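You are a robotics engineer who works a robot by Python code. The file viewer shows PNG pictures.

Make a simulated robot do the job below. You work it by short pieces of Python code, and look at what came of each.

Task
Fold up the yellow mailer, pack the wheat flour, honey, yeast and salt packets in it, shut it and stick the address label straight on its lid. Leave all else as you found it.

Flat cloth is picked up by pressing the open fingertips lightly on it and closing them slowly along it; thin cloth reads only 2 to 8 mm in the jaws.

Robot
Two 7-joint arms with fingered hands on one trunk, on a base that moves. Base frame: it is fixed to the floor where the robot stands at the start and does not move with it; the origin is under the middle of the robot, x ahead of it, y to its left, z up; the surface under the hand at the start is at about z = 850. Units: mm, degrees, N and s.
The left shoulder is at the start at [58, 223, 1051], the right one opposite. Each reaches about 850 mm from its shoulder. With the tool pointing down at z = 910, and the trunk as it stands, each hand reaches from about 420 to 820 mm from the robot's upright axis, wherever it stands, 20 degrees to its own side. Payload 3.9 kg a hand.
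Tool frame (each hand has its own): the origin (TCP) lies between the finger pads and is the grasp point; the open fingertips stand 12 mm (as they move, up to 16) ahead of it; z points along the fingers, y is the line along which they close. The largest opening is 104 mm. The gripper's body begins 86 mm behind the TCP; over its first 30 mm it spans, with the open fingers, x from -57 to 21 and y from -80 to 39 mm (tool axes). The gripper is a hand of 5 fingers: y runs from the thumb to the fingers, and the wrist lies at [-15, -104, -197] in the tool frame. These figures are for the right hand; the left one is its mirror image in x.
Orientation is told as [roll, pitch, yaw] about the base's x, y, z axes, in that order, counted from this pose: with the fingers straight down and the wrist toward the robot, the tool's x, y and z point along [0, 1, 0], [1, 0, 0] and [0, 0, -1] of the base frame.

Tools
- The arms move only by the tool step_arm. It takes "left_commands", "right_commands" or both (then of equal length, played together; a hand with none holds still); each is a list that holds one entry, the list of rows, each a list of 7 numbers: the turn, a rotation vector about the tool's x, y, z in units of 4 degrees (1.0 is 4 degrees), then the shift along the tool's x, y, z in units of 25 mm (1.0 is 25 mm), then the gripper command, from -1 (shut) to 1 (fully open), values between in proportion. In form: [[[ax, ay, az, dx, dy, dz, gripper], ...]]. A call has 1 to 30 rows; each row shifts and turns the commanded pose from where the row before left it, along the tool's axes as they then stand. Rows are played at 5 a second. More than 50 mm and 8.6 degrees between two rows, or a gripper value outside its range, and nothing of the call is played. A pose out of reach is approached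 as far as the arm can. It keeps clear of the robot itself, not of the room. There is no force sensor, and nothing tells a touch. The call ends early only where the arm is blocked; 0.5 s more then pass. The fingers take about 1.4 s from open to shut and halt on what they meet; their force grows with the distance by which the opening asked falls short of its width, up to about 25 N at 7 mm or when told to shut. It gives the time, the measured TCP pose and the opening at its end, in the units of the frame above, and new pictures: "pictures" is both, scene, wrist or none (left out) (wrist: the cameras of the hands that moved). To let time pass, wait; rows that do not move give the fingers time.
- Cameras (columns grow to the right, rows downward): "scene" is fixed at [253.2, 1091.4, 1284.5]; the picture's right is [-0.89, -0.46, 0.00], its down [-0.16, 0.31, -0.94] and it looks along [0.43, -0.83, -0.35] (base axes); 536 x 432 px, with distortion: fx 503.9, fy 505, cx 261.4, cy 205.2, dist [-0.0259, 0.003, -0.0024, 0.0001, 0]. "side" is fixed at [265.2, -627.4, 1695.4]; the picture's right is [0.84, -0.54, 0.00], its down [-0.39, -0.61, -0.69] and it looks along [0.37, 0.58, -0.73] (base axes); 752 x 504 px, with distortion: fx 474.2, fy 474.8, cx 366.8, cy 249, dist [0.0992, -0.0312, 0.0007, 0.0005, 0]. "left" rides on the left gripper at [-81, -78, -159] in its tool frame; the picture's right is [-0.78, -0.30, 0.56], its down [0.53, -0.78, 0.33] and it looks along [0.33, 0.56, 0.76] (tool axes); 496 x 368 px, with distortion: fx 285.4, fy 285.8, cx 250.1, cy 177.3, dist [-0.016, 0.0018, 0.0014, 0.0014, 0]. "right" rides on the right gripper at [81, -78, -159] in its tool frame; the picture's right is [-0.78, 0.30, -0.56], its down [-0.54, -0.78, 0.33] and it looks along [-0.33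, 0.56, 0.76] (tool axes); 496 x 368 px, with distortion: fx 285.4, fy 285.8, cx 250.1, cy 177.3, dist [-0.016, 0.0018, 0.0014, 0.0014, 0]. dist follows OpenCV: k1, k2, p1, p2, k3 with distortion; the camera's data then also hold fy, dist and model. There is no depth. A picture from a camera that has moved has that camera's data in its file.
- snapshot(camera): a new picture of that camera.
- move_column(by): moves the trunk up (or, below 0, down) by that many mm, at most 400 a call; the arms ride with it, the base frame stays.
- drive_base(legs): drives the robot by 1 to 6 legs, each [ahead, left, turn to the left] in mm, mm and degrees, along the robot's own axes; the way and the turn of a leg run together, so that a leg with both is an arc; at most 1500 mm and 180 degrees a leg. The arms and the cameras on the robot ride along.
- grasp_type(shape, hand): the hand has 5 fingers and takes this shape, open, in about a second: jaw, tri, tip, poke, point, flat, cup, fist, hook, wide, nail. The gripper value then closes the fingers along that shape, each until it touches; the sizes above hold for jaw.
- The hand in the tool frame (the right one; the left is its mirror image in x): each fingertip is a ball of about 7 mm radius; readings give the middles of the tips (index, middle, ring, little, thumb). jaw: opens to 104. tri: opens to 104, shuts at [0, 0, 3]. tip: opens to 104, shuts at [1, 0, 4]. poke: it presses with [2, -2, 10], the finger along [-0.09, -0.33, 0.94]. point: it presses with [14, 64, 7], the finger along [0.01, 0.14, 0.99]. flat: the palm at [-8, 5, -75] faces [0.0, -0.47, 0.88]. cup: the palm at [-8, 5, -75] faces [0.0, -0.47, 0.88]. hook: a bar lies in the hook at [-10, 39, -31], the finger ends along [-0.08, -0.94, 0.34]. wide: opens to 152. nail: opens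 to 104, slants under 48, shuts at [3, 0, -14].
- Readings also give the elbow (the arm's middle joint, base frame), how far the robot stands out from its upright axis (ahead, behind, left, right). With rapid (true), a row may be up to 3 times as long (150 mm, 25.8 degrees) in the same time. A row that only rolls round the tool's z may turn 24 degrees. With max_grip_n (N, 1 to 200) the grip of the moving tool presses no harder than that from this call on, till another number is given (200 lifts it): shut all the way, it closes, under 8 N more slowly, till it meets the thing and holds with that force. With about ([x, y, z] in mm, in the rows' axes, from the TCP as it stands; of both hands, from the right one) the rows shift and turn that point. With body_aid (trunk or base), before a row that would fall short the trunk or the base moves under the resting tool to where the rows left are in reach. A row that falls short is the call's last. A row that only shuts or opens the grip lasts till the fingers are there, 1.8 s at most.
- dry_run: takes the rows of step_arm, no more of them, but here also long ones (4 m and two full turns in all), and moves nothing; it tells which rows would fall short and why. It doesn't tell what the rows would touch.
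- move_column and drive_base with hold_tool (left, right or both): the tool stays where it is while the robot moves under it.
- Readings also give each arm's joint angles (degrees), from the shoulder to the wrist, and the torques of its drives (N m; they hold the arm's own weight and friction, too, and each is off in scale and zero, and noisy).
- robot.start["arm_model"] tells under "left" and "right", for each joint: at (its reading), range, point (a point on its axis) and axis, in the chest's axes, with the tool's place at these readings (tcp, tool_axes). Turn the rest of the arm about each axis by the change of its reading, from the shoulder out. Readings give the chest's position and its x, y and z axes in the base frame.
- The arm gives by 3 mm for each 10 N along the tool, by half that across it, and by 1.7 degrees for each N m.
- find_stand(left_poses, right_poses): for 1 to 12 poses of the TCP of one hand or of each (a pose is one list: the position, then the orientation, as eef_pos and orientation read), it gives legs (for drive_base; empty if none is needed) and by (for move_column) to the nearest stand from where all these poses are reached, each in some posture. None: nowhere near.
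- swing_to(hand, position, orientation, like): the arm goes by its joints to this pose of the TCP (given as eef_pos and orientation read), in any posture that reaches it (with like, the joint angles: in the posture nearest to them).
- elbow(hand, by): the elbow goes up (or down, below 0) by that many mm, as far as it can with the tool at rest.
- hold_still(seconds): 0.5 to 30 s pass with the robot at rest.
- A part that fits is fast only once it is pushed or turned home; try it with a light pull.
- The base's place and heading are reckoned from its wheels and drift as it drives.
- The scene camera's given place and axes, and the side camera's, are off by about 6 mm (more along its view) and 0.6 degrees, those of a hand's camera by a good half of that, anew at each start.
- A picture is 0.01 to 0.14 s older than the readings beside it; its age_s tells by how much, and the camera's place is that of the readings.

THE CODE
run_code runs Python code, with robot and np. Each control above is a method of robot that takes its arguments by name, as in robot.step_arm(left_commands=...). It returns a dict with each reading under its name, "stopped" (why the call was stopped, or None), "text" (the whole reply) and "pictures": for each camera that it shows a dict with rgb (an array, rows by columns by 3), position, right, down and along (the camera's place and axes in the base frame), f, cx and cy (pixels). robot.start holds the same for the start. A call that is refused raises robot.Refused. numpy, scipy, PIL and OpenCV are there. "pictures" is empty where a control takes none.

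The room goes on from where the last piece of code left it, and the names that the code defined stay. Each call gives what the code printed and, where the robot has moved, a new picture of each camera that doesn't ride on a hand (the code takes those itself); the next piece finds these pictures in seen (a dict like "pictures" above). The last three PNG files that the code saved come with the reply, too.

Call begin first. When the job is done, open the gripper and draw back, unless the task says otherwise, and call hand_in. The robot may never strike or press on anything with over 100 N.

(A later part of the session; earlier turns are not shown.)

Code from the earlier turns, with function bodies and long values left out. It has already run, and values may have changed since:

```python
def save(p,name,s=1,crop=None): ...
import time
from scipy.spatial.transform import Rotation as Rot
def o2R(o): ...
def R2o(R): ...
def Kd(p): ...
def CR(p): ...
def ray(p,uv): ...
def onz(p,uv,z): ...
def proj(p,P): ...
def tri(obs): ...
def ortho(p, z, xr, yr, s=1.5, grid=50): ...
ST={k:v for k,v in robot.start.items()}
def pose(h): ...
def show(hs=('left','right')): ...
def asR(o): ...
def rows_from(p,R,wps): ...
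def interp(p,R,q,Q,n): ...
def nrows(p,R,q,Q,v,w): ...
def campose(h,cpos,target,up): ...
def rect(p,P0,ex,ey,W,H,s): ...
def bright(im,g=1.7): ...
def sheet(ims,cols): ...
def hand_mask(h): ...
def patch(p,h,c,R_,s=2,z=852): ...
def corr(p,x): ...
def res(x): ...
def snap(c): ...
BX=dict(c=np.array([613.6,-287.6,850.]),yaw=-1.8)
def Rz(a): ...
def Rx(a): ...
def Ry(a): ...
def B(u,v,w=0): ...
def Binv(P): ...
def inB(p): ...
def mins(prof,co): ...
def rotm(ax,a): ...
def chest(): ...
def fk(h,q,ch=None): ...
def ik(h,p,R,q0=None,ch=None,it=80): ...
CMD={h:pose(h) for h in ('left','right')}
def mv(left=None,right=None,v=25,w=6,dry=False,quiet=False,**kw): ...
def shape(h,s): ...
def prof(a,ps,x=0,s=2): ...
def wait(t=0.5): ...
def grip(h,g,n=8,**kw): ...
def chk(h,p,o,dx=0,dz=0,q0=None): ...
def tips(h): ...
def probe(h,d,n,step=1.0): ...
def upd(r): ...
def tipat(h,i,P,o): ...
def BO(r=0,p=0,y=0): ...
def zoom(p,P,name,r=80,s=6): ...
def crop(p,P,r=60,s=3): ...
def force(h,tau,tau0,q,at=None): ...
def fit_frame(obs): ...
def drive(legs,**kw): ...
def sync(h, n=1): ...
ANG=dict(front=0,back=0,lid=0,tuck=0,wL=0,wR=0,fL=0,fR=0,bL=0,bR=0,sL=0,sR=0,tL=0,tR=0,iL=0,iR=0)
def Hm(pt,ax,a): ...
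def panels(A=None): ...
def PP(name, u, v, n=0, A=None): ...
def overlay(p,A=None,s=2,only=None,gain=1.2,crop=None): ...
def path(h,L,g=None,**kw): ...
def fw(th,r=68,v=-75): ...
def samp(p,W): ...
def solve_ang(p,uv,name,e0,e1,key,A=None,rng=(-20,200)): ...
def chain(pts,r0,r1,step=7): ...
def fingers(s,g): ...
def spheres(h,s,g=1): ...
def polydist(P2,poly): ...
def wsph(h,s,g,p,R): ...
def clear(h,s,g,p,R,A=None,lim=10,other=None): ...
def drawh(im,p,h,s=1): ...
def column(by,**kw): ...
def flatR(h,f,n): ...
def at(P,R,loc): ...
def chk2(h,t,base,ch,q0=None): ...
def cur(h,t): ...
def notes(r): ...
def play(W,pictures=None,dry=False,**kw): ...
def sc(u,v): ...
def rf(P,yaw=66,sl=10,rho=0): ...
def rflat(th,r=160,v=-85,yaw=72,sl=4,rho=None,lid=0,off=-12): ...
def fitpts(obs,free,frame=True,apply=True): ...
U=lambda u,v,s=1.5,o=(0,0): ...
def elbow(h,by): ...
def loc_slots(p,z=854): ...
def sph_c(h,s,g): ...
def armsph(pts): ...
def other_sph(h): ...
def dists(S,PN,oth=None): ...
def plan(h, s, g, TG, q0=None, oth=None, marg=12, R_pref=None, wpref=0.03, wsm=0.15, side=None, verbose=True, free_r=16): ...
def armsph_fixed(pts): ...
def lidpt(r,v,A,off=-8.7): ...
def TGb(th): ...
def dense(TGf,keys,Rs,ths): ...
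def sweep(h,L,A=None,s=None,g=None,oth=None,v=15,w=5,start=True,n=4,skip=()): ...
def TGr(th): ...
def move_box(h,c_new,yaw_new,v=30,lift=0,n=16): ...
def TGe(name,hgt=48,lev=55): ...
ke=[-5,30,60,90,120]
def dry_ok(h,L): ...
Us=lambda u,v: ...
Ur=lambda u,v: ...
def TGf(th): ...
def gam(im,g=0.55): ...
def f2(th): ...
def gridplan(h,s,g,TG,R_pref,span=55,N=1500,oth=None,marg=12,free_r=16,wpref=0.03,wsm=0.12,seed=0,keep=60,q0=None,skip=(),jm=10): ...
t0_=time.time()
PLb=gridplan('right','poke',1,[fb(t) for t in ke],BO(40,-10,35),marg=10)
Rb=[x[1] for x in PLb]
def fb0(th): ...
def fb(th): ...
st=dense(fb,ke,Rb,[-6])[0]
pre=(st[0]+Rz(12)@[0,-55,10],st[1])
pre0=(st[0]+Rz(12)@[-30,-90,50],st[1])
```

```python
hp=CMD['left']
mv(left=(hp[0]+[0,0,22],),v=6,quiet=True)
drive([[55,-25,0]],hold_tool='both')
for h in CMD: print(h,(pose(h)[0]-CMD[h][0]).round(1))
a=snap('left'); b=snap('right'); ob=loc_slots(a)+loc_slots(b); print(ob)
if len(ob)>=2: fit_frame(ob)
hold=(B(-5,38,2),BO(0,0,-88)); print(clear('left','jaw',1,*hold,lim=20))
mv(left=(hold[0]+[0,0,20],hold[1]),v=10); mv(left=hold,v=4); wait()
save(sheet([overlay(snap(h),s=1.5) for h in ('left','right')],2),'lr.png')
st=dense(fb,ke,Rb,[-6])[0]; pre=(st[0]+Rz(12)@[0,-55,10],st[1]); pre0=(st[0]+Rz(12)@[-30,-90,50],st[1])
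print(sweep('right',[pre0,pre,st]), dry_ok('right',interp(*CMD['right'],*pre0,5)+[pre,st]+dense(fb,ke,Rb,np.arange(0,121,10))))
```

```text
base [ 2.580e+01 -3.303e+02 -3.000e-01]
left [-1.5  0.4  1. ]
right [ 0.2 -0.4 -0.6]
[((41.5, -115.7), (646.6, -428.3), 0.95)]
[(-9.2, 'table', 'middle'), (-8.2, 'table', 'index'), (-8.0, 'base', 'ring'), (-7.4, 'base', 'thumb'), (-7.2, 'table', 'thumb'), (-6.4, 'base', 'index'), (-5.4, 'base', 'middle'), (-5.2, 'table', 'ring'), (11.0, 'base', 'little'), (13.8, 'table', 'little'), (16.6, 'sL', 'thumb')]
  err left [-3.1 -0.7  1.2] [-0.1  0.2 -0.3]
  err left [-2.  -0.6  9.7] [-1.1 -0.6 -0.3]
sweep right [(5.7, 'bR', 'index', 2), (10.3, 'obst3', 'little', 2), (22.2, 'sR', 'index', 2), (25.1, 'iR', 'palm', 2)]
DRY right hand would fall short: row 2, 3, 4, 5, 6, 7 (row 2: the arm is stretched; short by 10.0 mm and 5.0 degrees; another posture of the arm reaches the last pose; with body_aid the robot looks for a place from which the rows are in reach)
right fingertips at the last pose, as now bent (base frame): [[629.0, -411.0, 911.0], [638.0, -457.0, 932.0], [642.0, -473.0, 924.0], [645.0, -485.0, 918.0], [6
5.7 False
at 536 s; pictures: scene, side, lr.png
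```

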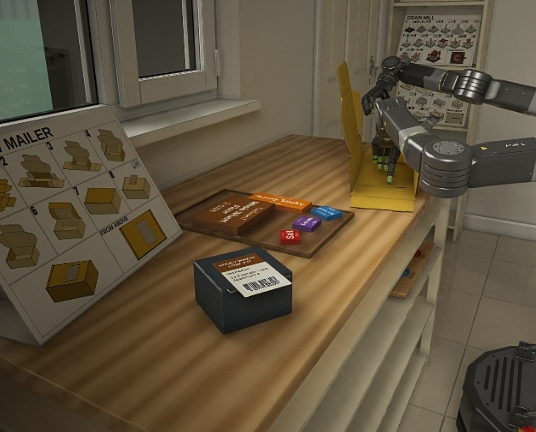

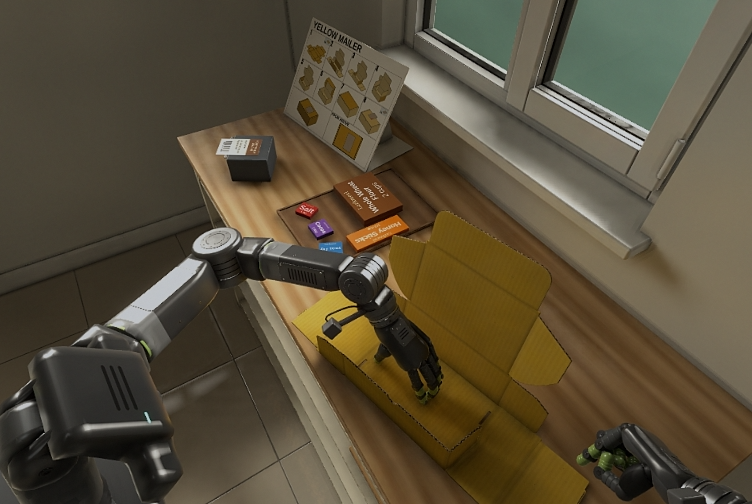

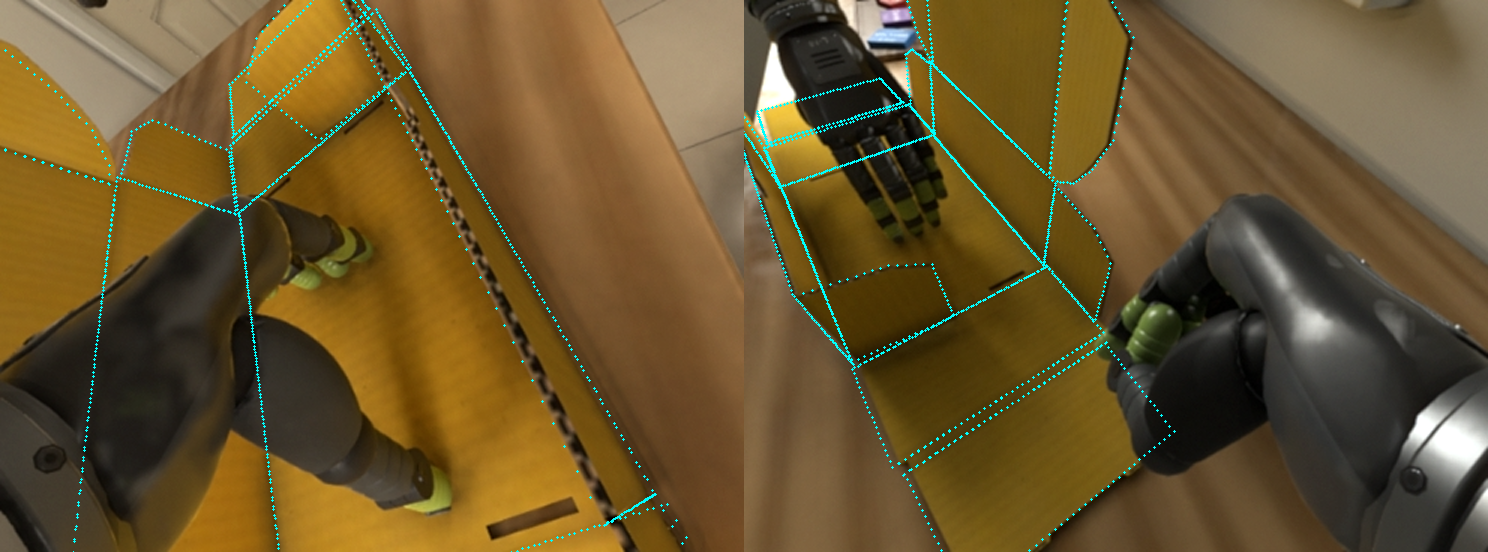

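```python
def drive(legs,**kw):
    b0=np.array(ST['robot x, y, heading'])
    r=upd(robot.drive_base(legs=legs,**kw)); nt=notes(r)
    if r['stopped'] or nt: print('NOTE',r['stopped'],nt)
    wait(0.5); b1=np.array(ST['robot x, y, heading']); Rd=Rz(b1[2]-b0[2])
    for h in CMD:
        if kw.get('hold_tool') not in (h,'both'): CMD[h]=(Rd@(CMD[h][0]-[b0[0],b0[1],0])+[b1[0],b1[1],0],Rd@CMD[h][1])
        print(h,'cmd err',(pose(h)[0]-CMD[h][0]).round(1))
    print('base',b1.tolist()); return r
mv(left=(hold[0]+[0,0,22],),v=6,quiet=True)
mv(right=(B(0,-260,130),BO(30,-5,20))); show()
r=drive([[55,-25,0]],hold_tool='both')
```

```text
err right [-2.9  0.4 -0.4] [-0.1  0.   0.1]
left [564.0, -285.7, 877.1] [-0.2, 0.4, -75.8] w 97.6 J [96.7, 33.8, -74.2, 92.4, 98.0, -68.3, -18.9] elb [375.3, 55.1, 1009.2]
right [632.4, -575.5, 981.1] [29.9, -4.9, 32.6] w 0.0 J [103.0, 51.3, -70.5, 69.9, 118.9, -73.2, -5.2] elb [311.8, -799.0, 1040.0]
t 539.0 stopped None
left cmd err [-2.8 -0.6  0.2]
right cmd err [-3.1  0.3 -0.1]
base [78.3, -353.0, -0.1]
at 542 s; pictures: scene, side
```

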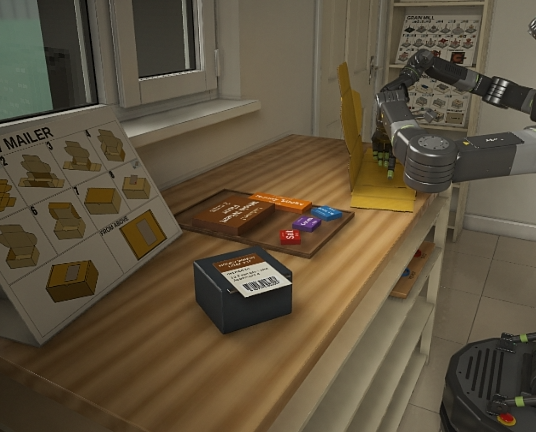

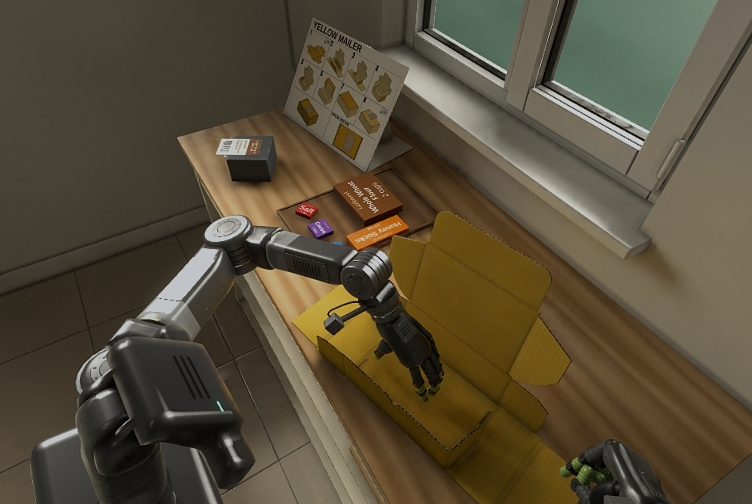

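```python
CMD['left']=(CMD['left'][0]+[-2,-0.5,0],CMD['left'][1]); CMD['right']=(CMD['right'][0]+[-1.5,0,0],CMD['right'][1])
a=snap('left'); b=snap('right'); ob=loc_slots(a)+loc_slots(b); print(ob,B(41.5,-115.7),B(-41.5,115.7))
mv(left=hold,v=4); wait()
st=dense(fb,ke,Rb,[-6])[0]; pre=(st[0]+Rz(12)@[0,-55,10],st[1]); pre0=(st[0]+Rz(12)@[-30,-90,50],st[1])
if sweep('right',[pre0,pre,st])>2 and dry_ok('right',interp(*CMD['right'],*pre0,5)+[pre,st]+dense(fb,ke,Rb,np.arange(0,121,10))):
    mv(right=pre0); print(ST['right_elbow']); mv(right=pre,v=15); print(ST['right_elbow']); mv(right=st,v=10); print(ST['right_elbow'])
    i1=[overlay(snap(h),s=1.5,only=['back','base','bR']) for h in ('left','right')]
    path('right',dense(fb,ke,Rb,np.arange(-4,60.1,3.2))); wait(0.5); print(ST['right_elbow'],ST['right_fingertips'][0])
    i1+=[overlay(snap(h),fb(60)['A'],s=1.5,only=['back','base','bR']) for h in ('left','right')]
    save(sheet(i1,2),'lr.png')
```

```text
[((-41.5, 115.7), (516.4, -217.8), 0.91), ((41.5, -115.7), (647.4, -428.5), 0.87)] [ 644.59156519 -426.0494563   851.5       ] [ 513.52795149 -218.06558874  851.5       ]
  err left [-0.3 -0.9  9.4] [-1.1 -0.6 -0.2]
sweep right [(5.7, 'bR', 'index', 2), (10.3, 'obst3', 'little', 2), (22.2, 'sR', 'index', 2), (25.1, 'iR', 'palm', 2)]
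  err right [-1.  -0.7  0.9] [-0.1  0.1  0.1]
[379.1, -799.5, 952.6]
  err right [-1.4  0.3  0.4] [-0.2  0.1  0.1]
[399.8, -764.6, 934.1]
  err right [-3.  -0.8 -1. ] [-0.2  0.1  0.1]
[397.6, -764.6, 924.3]
[352.8, -818.0, 933.7] [2.2, 0.9, 3.1]
at 557 s; pictures: scene, side, lr.png
```

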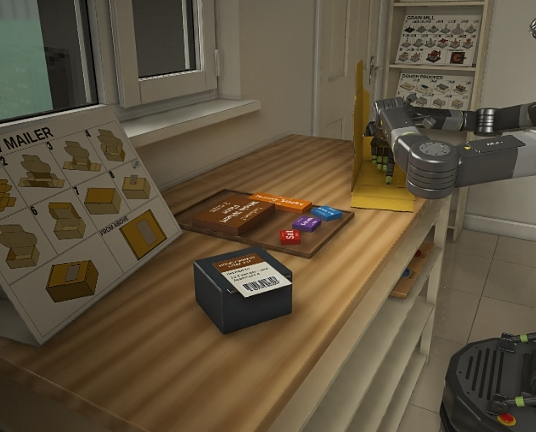

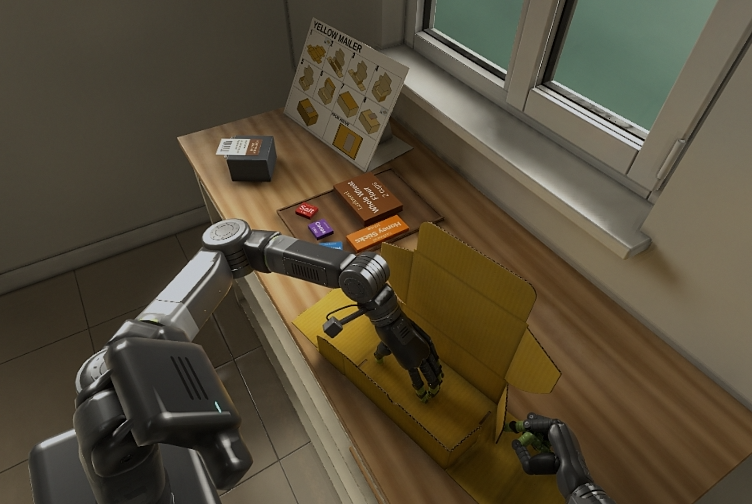

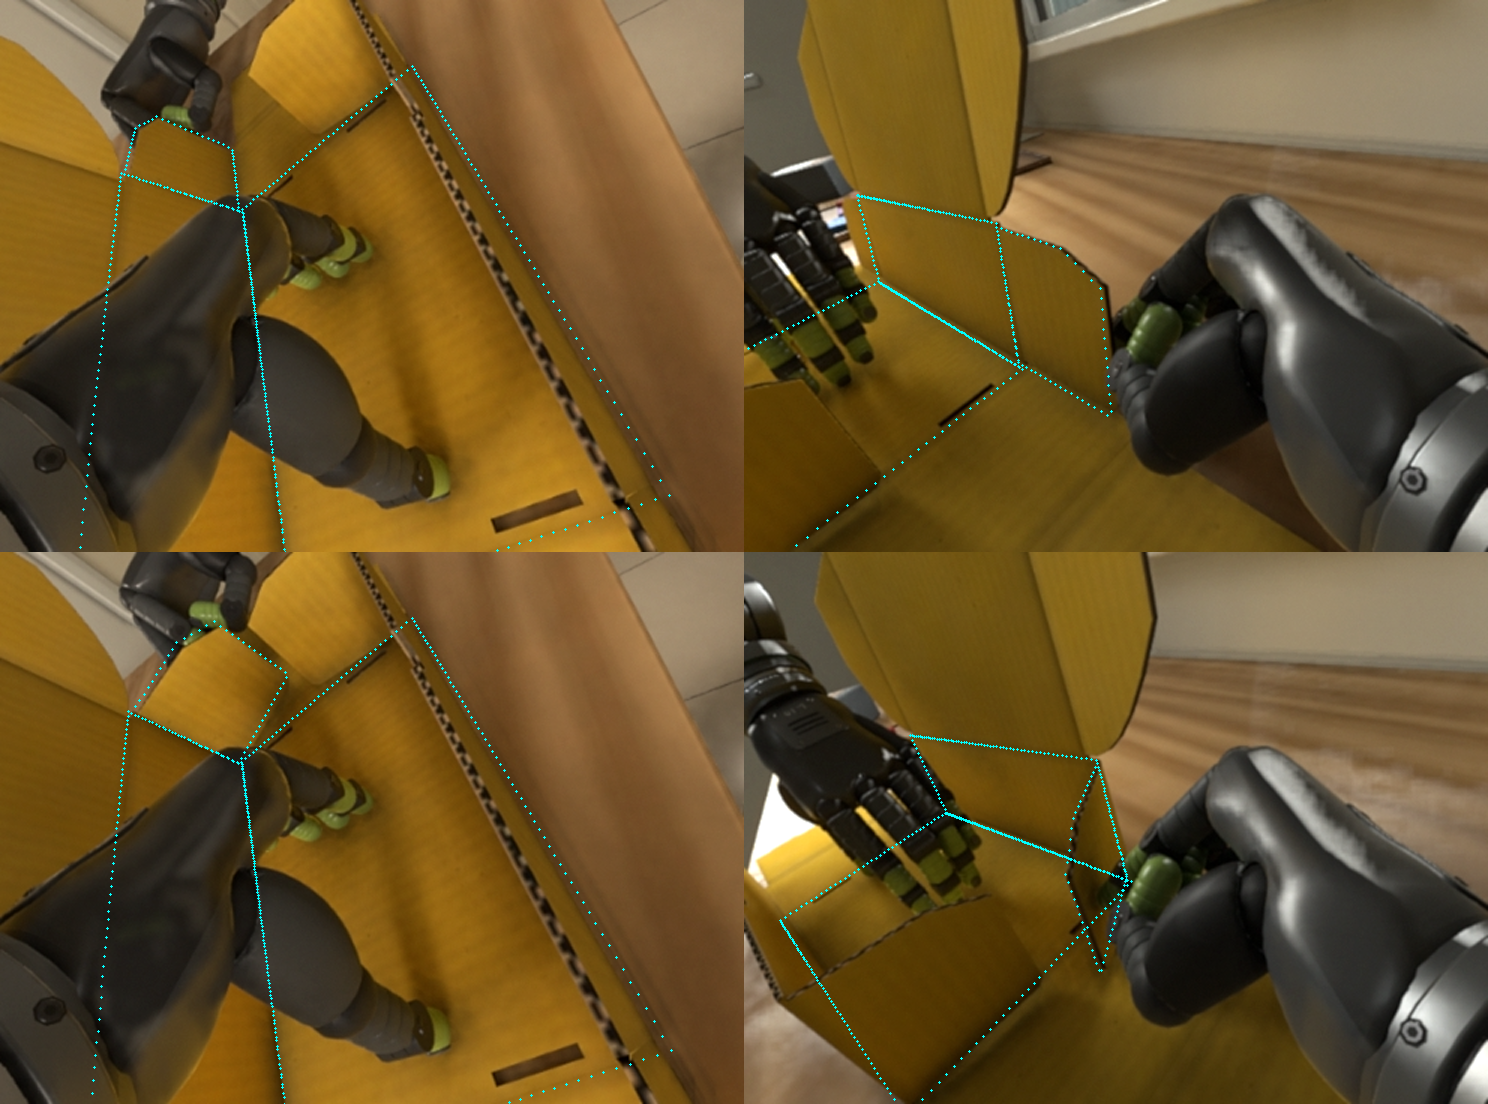

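```python
path('right',dense(fb,ke,Rb,np.arange(63,120.1,3))); wait(1.5); print(ST['right_elbow'],ST['right_fingertips'][0])
i1=[overlay(snap(h),fb(120)['A'],s=1.5,only=['back','base','bR']) for h in ('left','right')]
def fb2(th):
    t=fb(th); t['P']=t['P'].copy(); t['P'][2]=min(t['P'][2],BX['c'][2]+np.interp(th,[90,120],[50,56])); return t
path('right',dense(fb2,ke,Rb,np.arange(115,69,-5))); mv(right=(CMD['right'][0]+Rz(12)@[-10,-70,30],),v=12); wait(2)
ANG.update(bR=86,back=84)
i1+=[overlay(snap(h),s=1.5,only=['back','base','bR','fR']) for h in ('left','right')]
save(sheet(i1,2),'lr.png')
```

```text
[363.6, -826.8, 995.0] [4.0, -7.5, -1.5]
  err right [-2.  -0.1  0.9] [-0.3 -0.  -0.2]
at 572 s; pictures: scene, side, lr.png
```

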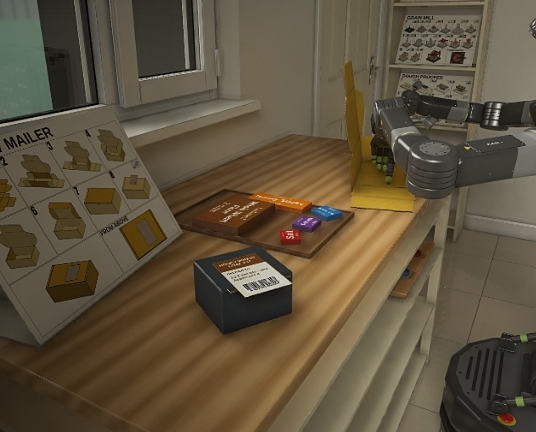

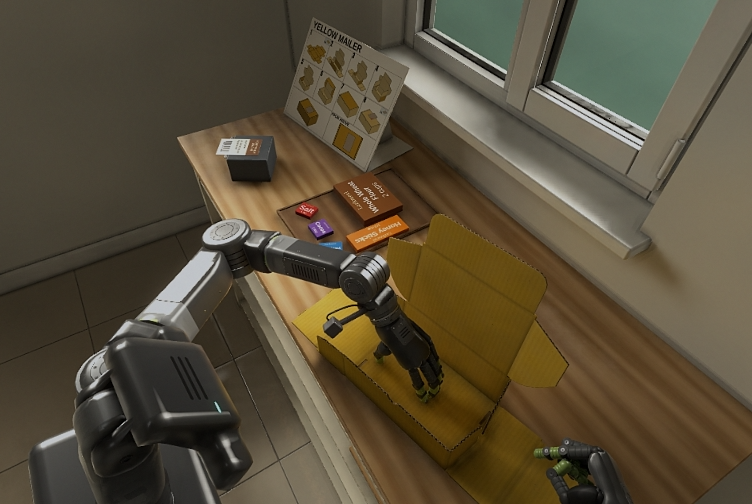

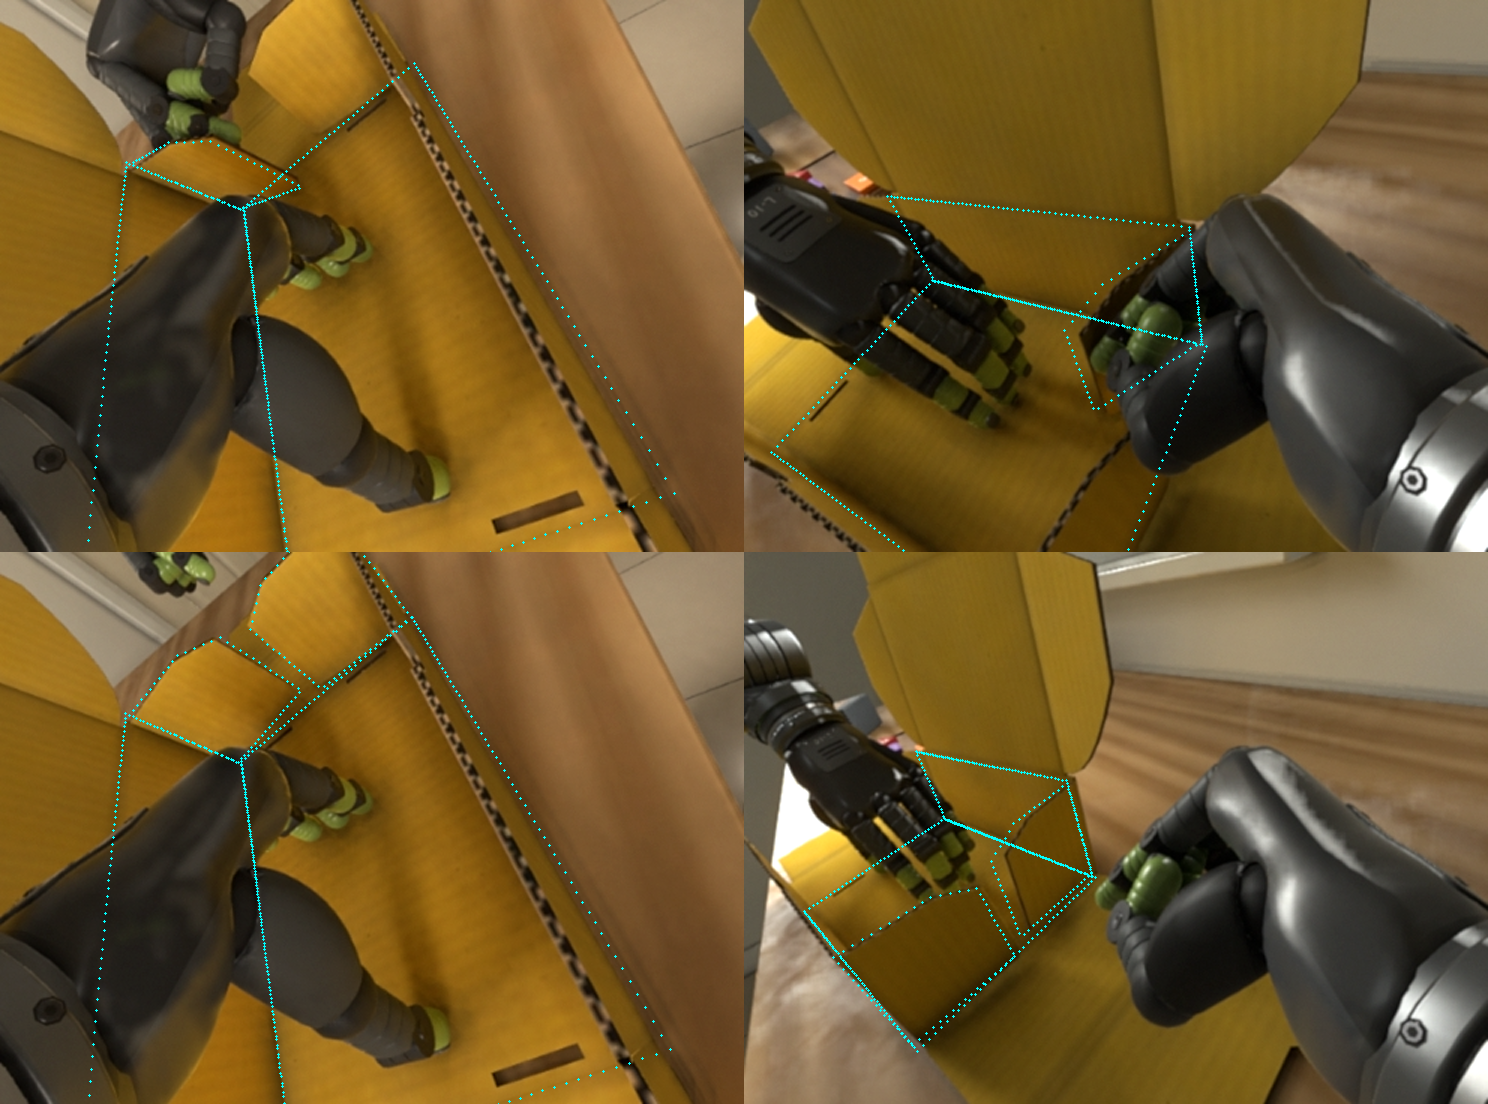

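```python
ANG.update(bR=82,back=80)
b1=snap('right')
t=(B(-20,-320,40),BO(-35,-35,100)); print(cur('right',t)); 
if sweep('right',[(B(-20,-300,110),BO(0,-20,70)),t])>8:
    mv(right=(B(-20,-300,110),BO(0,-20,70))); mv(right=t); wait(); show(['right'])
    b=snap('right'); print(Binv(b['position'])); save(overlay(b,s=3,only=['iR']),'r.png')
```

```text
r [ 629. -639.  892.] e0/0 m20 q[ 55.  44. -11.  72. 122. -95. -96.] elb[ 324. -805.  866.] wr[ 606. -847.  971.]
sweep right [(29.8, 'obst3', 'index', 1), (34.9, 'iR', 'index', 1), (68.3, 'tR', 'index', 0), (69.9, 'sR', 'index', 0)]
  err right [-1.9 -0.3  2.1] [ 0.1 -0.1 -0. ]
  err right [-0.9  0.   1.1] [ 0.1 -0.2 -0. ]
right [627.7, -638.6, 892.4] [-34.8, -34.9, 112.5] w 0.0 J [65.3, 57.9, -41.5, 72.5, 144.6, -82.4, -107.2] elb [305.2, -852.9, 928.3]
t 579.5 stopped None
[-161.19838536 -459.60643391   65.1385549 ]
at 580 s; pictures: scene, side, r.png
```

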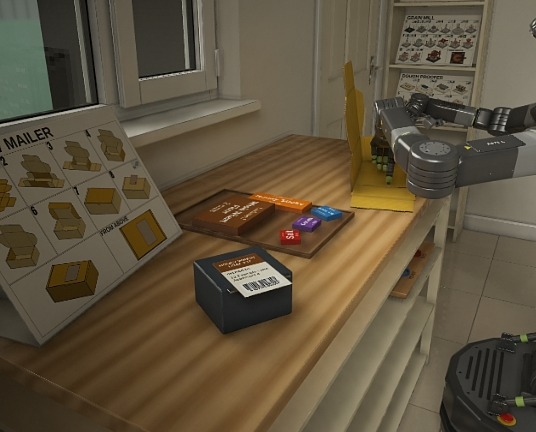

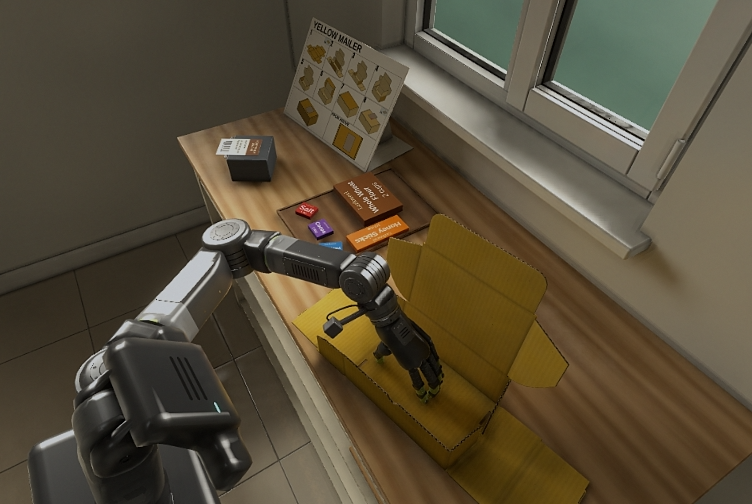

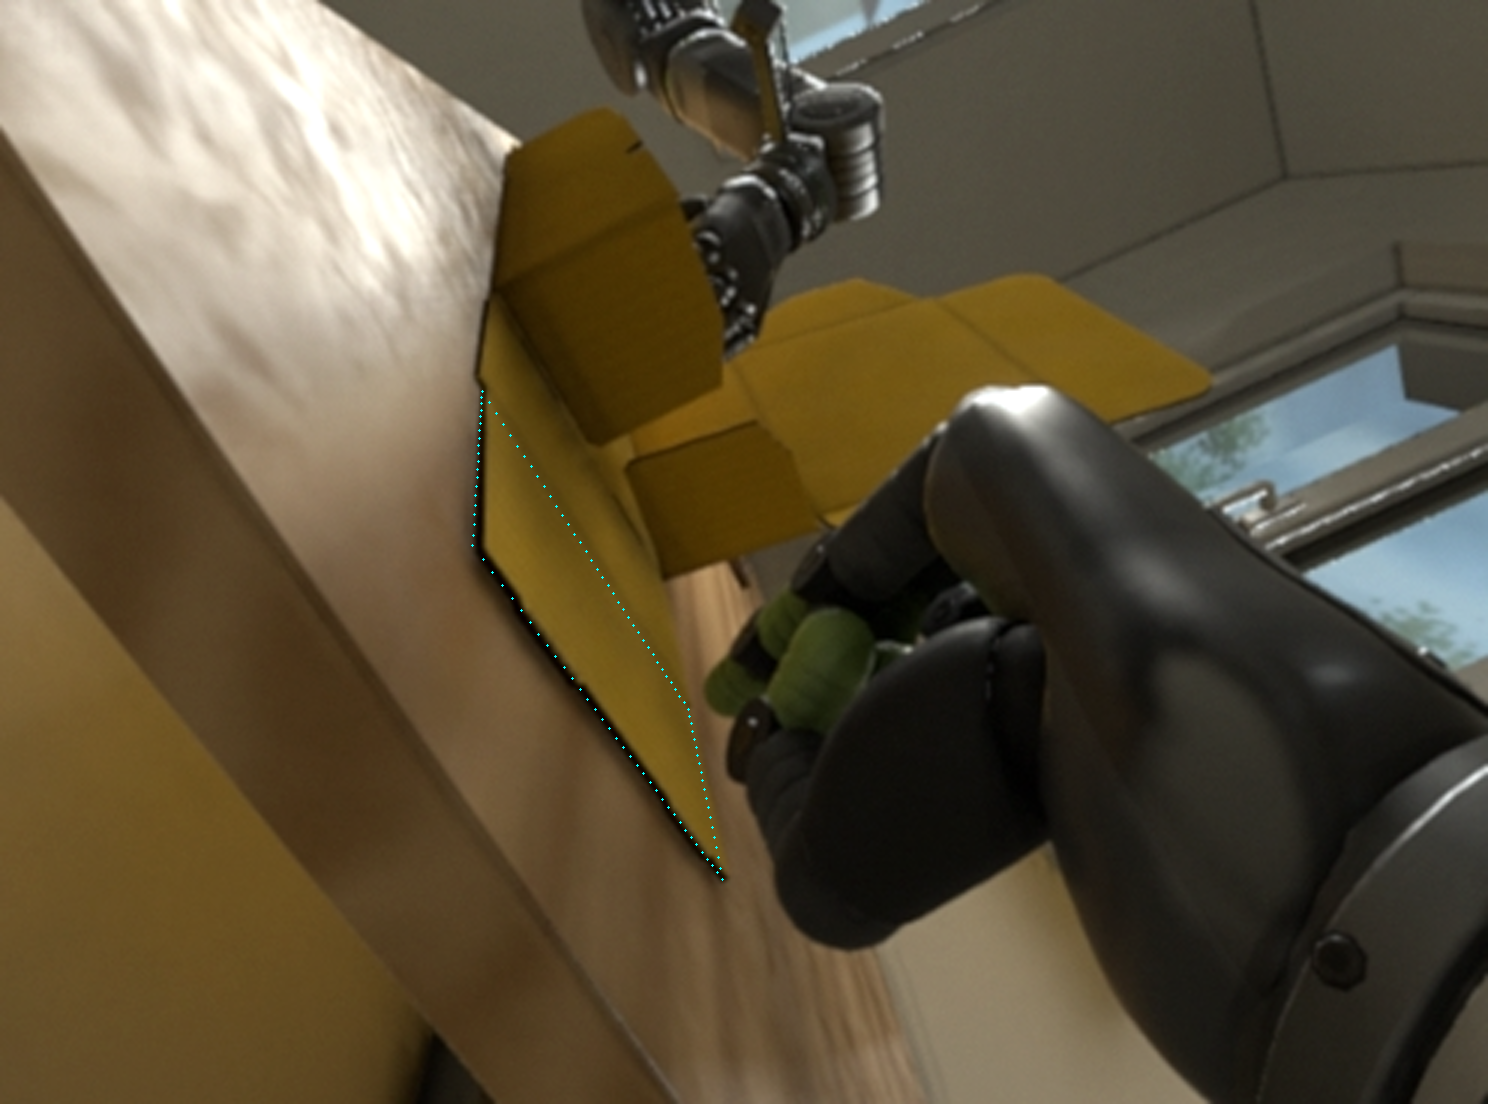

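```python
mv(right=(B(-20,-300,130),BO(0,-20,70))); mv(right=([540,-660,1040],[10,0,25]))
mv(left=(CMD['left'][0]+[0,0,25],),v=8); mv(left=(B(-15,45,135),))
drive([[-45,-50,0]],hold_tool='both')
a=snap('left'); b=snap('right'); ob=loc_slots(a)+loc_slots(b); print(ob)
if len(ob)>=2: fit_frame(ob)
save(ortho(b,851.5,(380,900),(-800,-400),1.5),'o1.png')
move_box('left',[560,-425],-2.5,v=35,lift=1)
mv(left=(B(-30,110,170),BO(-10,0,-40),1),right=(B(-30,-230,190),BO(10,0,25))); wait()
a=snap('left'); b=snap('right'); ob=loc_slots(a)+loc_slots(b); fit_frame(ob)
save(sheet([overlay(x,s=1.5) for x in (a,b)],2),'lr.png')
```

```text
err right [-2.2  2.   2.5] [-0.4  0.1  0.2]
  err right [-2.9  0.3  1.8] [ 0.1 -0.2  0. ]
  err left [0.  0.  1.3] [ 0.3  0.3 -0.1]
  err left [-0.4 -1.   1.8] [ 0.4  0.2 -0.1]
left cmd err [ 2.  -0.3  0.8]
right cmd err [-1.6  0.8 -0.4]
base [34.5, -406.6, -0.1]
[((-41.5, 115.7), (516.5, -216.7), 0.95), ((41.5, 115.7), (597.3, -199.2), 0.93)]
fit [ 581.4 -321. ] 12.22 res [[0.2, 0.0], [-0.2, -0.0]]
sweep left [(30.0, 'front', 'thumb', 0), (64.2, 'fL', 'little', 0), (68.7, 'lid', 'little', 0), (77.4, 'tuck', 'palm', 0)]
  err left [0.1 1.7 0.2] [ 0.2  0.1 -0.2]
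1.9
  err left [ 1.  -0.8  0.4] [ 0.5  0.2 -0.1]
  err left [ 0.6 -0.8  1. ] [ 0.5  0.2 -0.1]
  err left [1.7 0.1 1.5] [ 0.3  0.4 -0.1]
  err right [-4.1  1.4  1.3] [ 0.2 -0.1  0.3]
code27:13: RuntimeWarning: Mean of empty slice.
  A=np.array([o[0] for o in obs]);Bq=np.array([o[1] for o in obs]); a=A-A.mean(0); b=Bq-Bq.mean(0)
numpy/_core/_methods.py:144: RuntimeWarning: invalid value encountered in scalar divide
  ret = ret.dtype.type(ret / rcount)
Traceback (most recent call last):
  File "code78", line 10, in <module>
    a=snap('left'); b=snap('right'); ob=loc_slots(a)+loc_slots(b); fit_frame(ob)
                                                                   ~~~~~~~~~^^^^
  File "code27", line 14, in fit_frame
    th=np.arctan2((a[:,0]*b[:,1]-a[:,1]*b[:,0]).sum(),(a*b).sum()); Rm=Rz(np.degrees(th))[:2,:2]; c=Bq.mean(0)-Rm@A.mean(0)
                   ~^^^^^
IndexError: too many indices for array: array is 1-dimensional, but 2 were indexed
at 613 s; pictures: scene, side, o1.png
```

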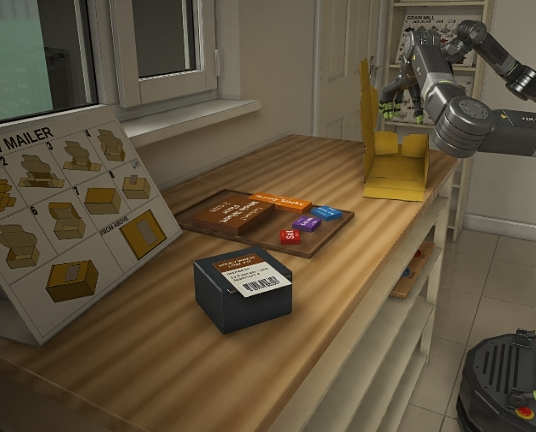

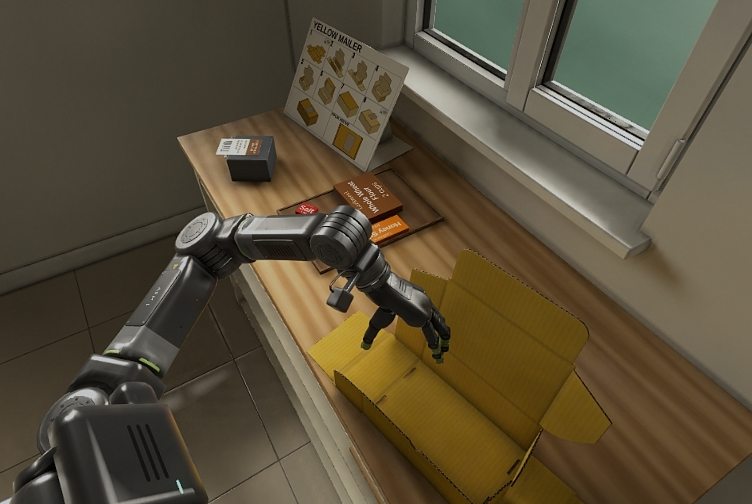

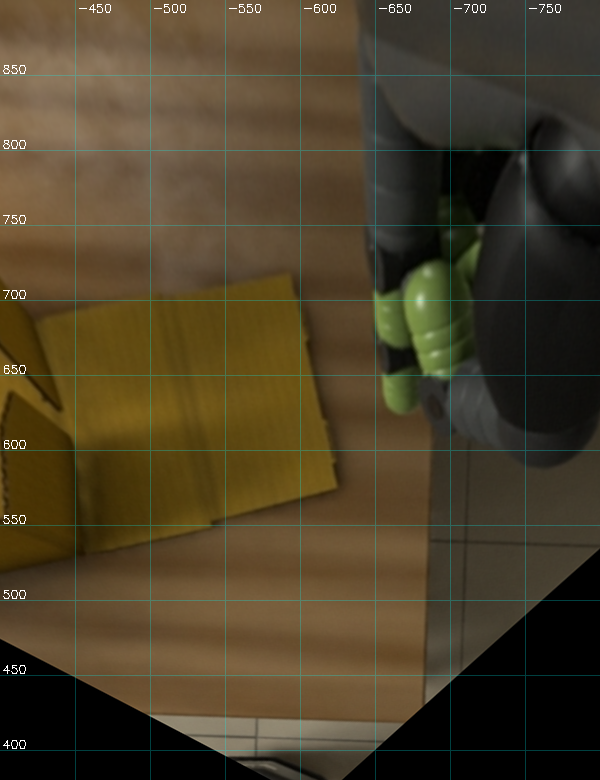

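```python
def refit(ps,rng=12,quiet=False):
    y0=BX['yaw']; c0=BX['c'].copy(); best=(-1,None,None)
    for dy in np.arange(-rng,rng+1,3):
        BX['yaw']=y0+dy; ob=sum([loc_slots(p) for p in ps],[]); s=sum(o[2]-0.7 for o in ob)
        if s>best[0] and len(set(o[0] for o in ob))>=2: best=(s,ob,dy)
    BX['yaw']=y0
    if best[1] is None: print('no fit'); return False
    fit_frame(best[1]); ob=sum([loc_slots(p) for p in ps],[])
    if len(set(o[0] for o in ob))>=2: fit_frame(ob)
    return True
refit([a,b])
save(sheet([overlay(x,s=1.5) for x in (a,b)],2),'lr.png')
```

```text
fit [ 565.7 -406.8] 10.15 res [[0.1, 0.5], [0.1, 0.2], [0.1, 0.2], [-0.4, -0.9]]
fit [ 567.1 -406.5] 10.75 res [[-0.1, 0.7], [0.3, -0.1], [0.3, 0.6], [-0.4, -1.2]]
at 613 s; pictures: lr.png
```

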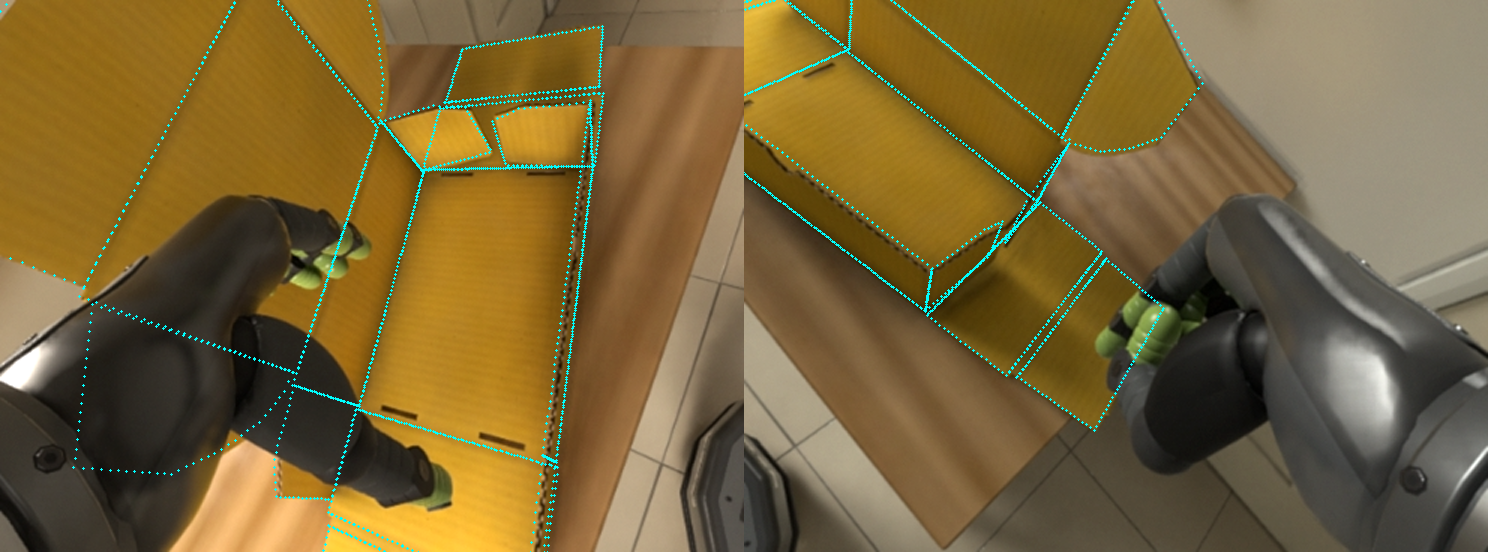

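```python
def push_edge(h,c_new,yaw_new):
    s=1 if h=='left' else -1
    R=lambda:BO(0,0,s*2.9); P=lambda off,z:B(0,s*(296+7+off+3),z)
    sweep(h,[(P(8,70),R()),(P(8,14),R())],g=1)
    mv(**{h:(P(8,70),R(),1)},quiet=True); mv(**{h:(P(8,16),R())},v=12,quiet=True); mv(**{h:(P(8,9.5),R())},v=3); wait(); print(Binv(tips(h))[[0,1,4]].round(1).tolist())
    BX['c'][:2]=c_new; BX['yaw']=yaw_new
    mv(**{h:(P(-1,9.5),R())},v=4,w=1.2); wait()
    mv(**{h:(P(8,14),R())},v=4,quiet=True); mv(**{h:(P(8,130),R())},quiet=True)
push_edge('left',[567,-428],-1.5)
mv(left=(B(-30,110,170),BO(-10,0,-40),1),right=(B(-30,-230,190),BO(10,0,25))); wait()
a=snap('left'); b=snap('right'); refit([a,b])
save(sheet([overlay(x,s=1.5) for x in (a,b)],2),'lr.png')
```

```text
sweep left [(2.8, 'obst3', 'middle', 1), (11.7, 'iL', 'index', 1), (30.1, 'wL', 'little', 0), (36.5, 'lid', 'little', 0)]
  err left [2.3 0.  1.9] [ 0.5  0.3 -0.4]
[[61.8, 310.3, 8.2], [60.1, 327.5, 7.0], [-57.0, 308.5, 10.2]]
  err left [2.3 0.2 0.8] [ 0.5  0.2 -0.3]
  err left [ 2.6 -2.7  3.8] [ 0.   0.4 -0.2]
  err right [-2.7  0.3  0.1] [ 0.2 -0.  -0.3]
fit [ 568.9 -416.4] 8.84 res [[-0.5, 0.0], [-0.0, 0.4], [-0.6, 0.0], [1.1, -0.5]]
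fit [ 568.9 -416.3] 8.8 res [[-0.5, -0.2], [-0.1, 0.3], [-0.6, 0.2], [1.2, -0.2]]
at 631 s; pictures: scene, side, lr.png
```

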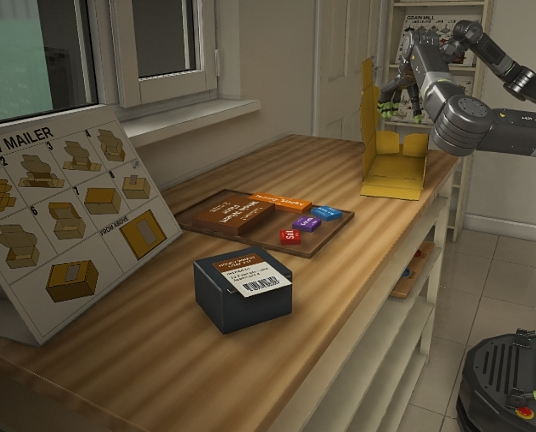

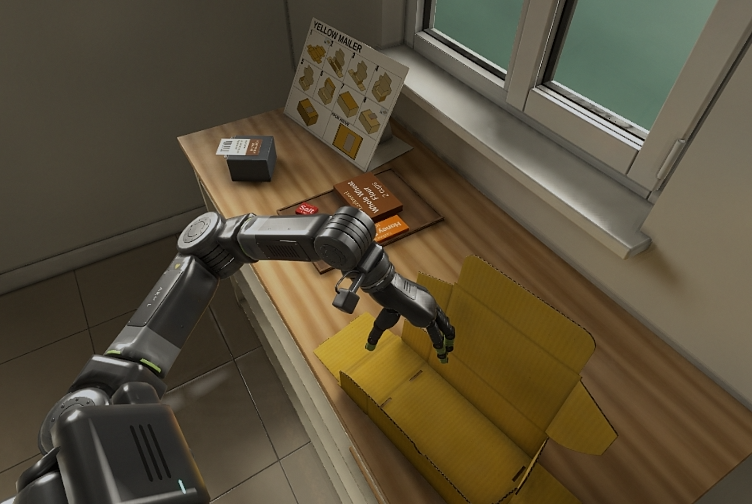

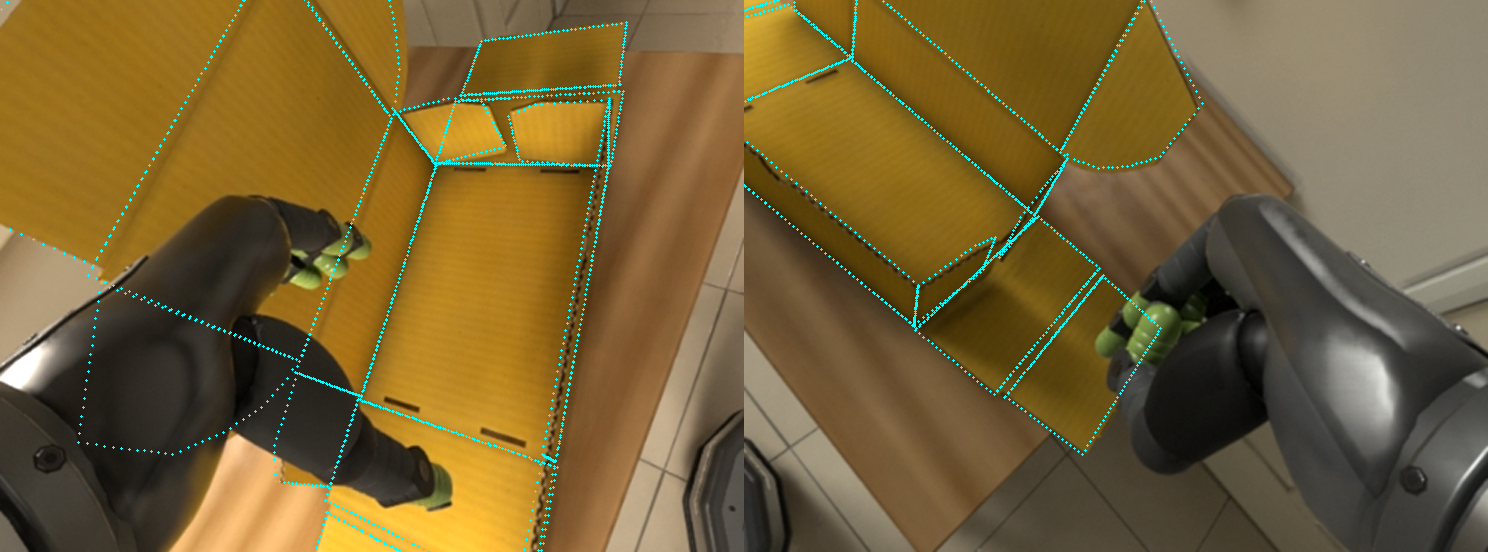

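```python
CMD['left']=(CMD['left'][0]+[2,0,1],CMD['left'][1]); CMD['right']=(CMD['right'][0]+[-2.5,0.5,1],CMD['right'][1])
hold=(B(-8,52,2.5),BO(0,0,-88)); print(clear('left','jaw',0.85,*hold,lim=20))
sweep('left',[(hold[0]+[0,0,130],hold[1]),(hold[0]+[0,0,20],hold[1])],g=0.85)
mv(left=(hold[0]+[0,0,130],hold[1],0.85)); mv(left=(hold[0]+[0,0,18],),v=15); mv(left=hold,v=4); wait(); print(Binv(tips('left')).round(1))
def TGs(n,uc=-25):
    sv=1 if n=='L' else -1
    def f(x):
        s=min(x,90); tot=np.interp(x,[0,25,90,200],[0,22,26,136]); A={'s'+n:s,'t'+n:tot/2,'i'+n:tot/2}
        return dict(n=x,loc=(-2*sv,0,3),P=PP('i'+n,np.interp(x,[20,80],[uc,-10]),sv*np.interp(x,[10,60,150,200],[281,273,273,266]),-8.7,A),A=A)
    return f
fs=TGs('R'); ks=[-3,20,45,70,90,125,160,195]
PLs=gridplan('right','poke',1,[fs(x) for x in ks],BO(0,-45,65),span=55,N=2000,marg=10)
```

```text
[(-8.7, 'table', 'middle'), (-7.8, 'base', 'thumb'), (-7.8, 'table', 'index'), (-7.5, 'base', 'ring'), (-6.8, 'base', 'index'), (-6.8, 'table', 'thumb'), (-5.9, 'base', 'middle'), (-4.7, 'table', 'ring'), (6.5, 'sL', 'thumb'), (11.0, 'base', 'little'), (13.8, 'table', 'little')]
sweep left [(8.5, 'base', 'middle', 1), (11.3, 'obst3', 'middle', 1), (15.7, 'sL', 'thumb', 1), (39.8, 'back', 'little', 1)]
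  err left [-1.9 -1.1  1.2] [ 0.   0.4 -0.3]
  err left [ 0.1 -1.5  0.8] [ 0.4  0.2 -0.2]
  err left [1.  0.6 8.6] [-0.9 -0.6  0. ]
[[-10.6  -1.7   9.2]
 [  6.8  -1.7   9.4]
 [ 22.   -3.2  13.1]
 [ 37.4  -0.5  30.9]
 [ -8.8 109.4   8.7]]
-3 [ 589. -700.  838.] [ 11. -44.  64.] e0 m21 [ 54  40 -12  60 120 -94 -71] elb [ 285. -840.  856.] [(7, 'iR', 'index'), (12, 'obst3', 'index'), (69, 'tR', 'index')]
20 [ 586. -685.  919.] [ 45. -69.  32.] e0 m19 [ 49  25  15  62 124 -96 -56] elb [ 296. -773.  806.] [(6, 'iR', 'index'), (52, 'obst3', 'thumb'), (82, 'tR', 'thumb')]
45 [ 585. -636.  973.] [ 19. -57.  54.] e0 m30 [ 53  31   3  79 118 -85 -47] elb [ 300. -802.  832.] [(8, 'iR', 'index'), (73, 'tR', 'thumb'), (81, 'sR', 'thumb')]
70 [ 582. -575. 1000.] [  8. -46.  57.] e0 m44 [ 59  39 -12  94 110 -71 -35] elb [ 303. -832.  867.] [(12, 'iR', 'index'), (64, 'tR', 'thumb'), (72, 'sR', 'thumb')]
90 [ 576. -522. 1002.] [  8. -46.  57.] e0 m45 [ 60  37 -18  99 106 -64 -30] elb [ 313. -824.  868.] [(19, 'iR', 'index'), (55, 'tR', 'thumb'), (62, 'sR', 'thumb')]
125 [ 571. -491.  980.] [  7. -43.  53.] e0 m38 [ 62  42 -30 106 101 -52 -22] elb [ 305. -843.  884.] [(19, 'iR', 'thumb'), (35, 'tR', 'thumb'), (42, 'sR', 'thumb')]
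160 [ 569. -478.  945.] [  5. -30.  48.] e0 m33 [ 75  48 -49 111  88 -48  -4] elb [ 313. -864.  937.] [(12, 'iR', 'thumb'), (19, 'tR', 'thumb'), (26, 'sR', 'thumb')]
195 [ 571. -488.  912.] [ -5. -12.  43.] e0 m32 [ 91  45 -66 112  73 -62  13] elb [ 342. -850.  990.] [(10, 'iR', 'thumb'), (12, 'tR', 'thumb'), (16, 'front', 'thumb')]
at 639 s; pictures: scene, side
```

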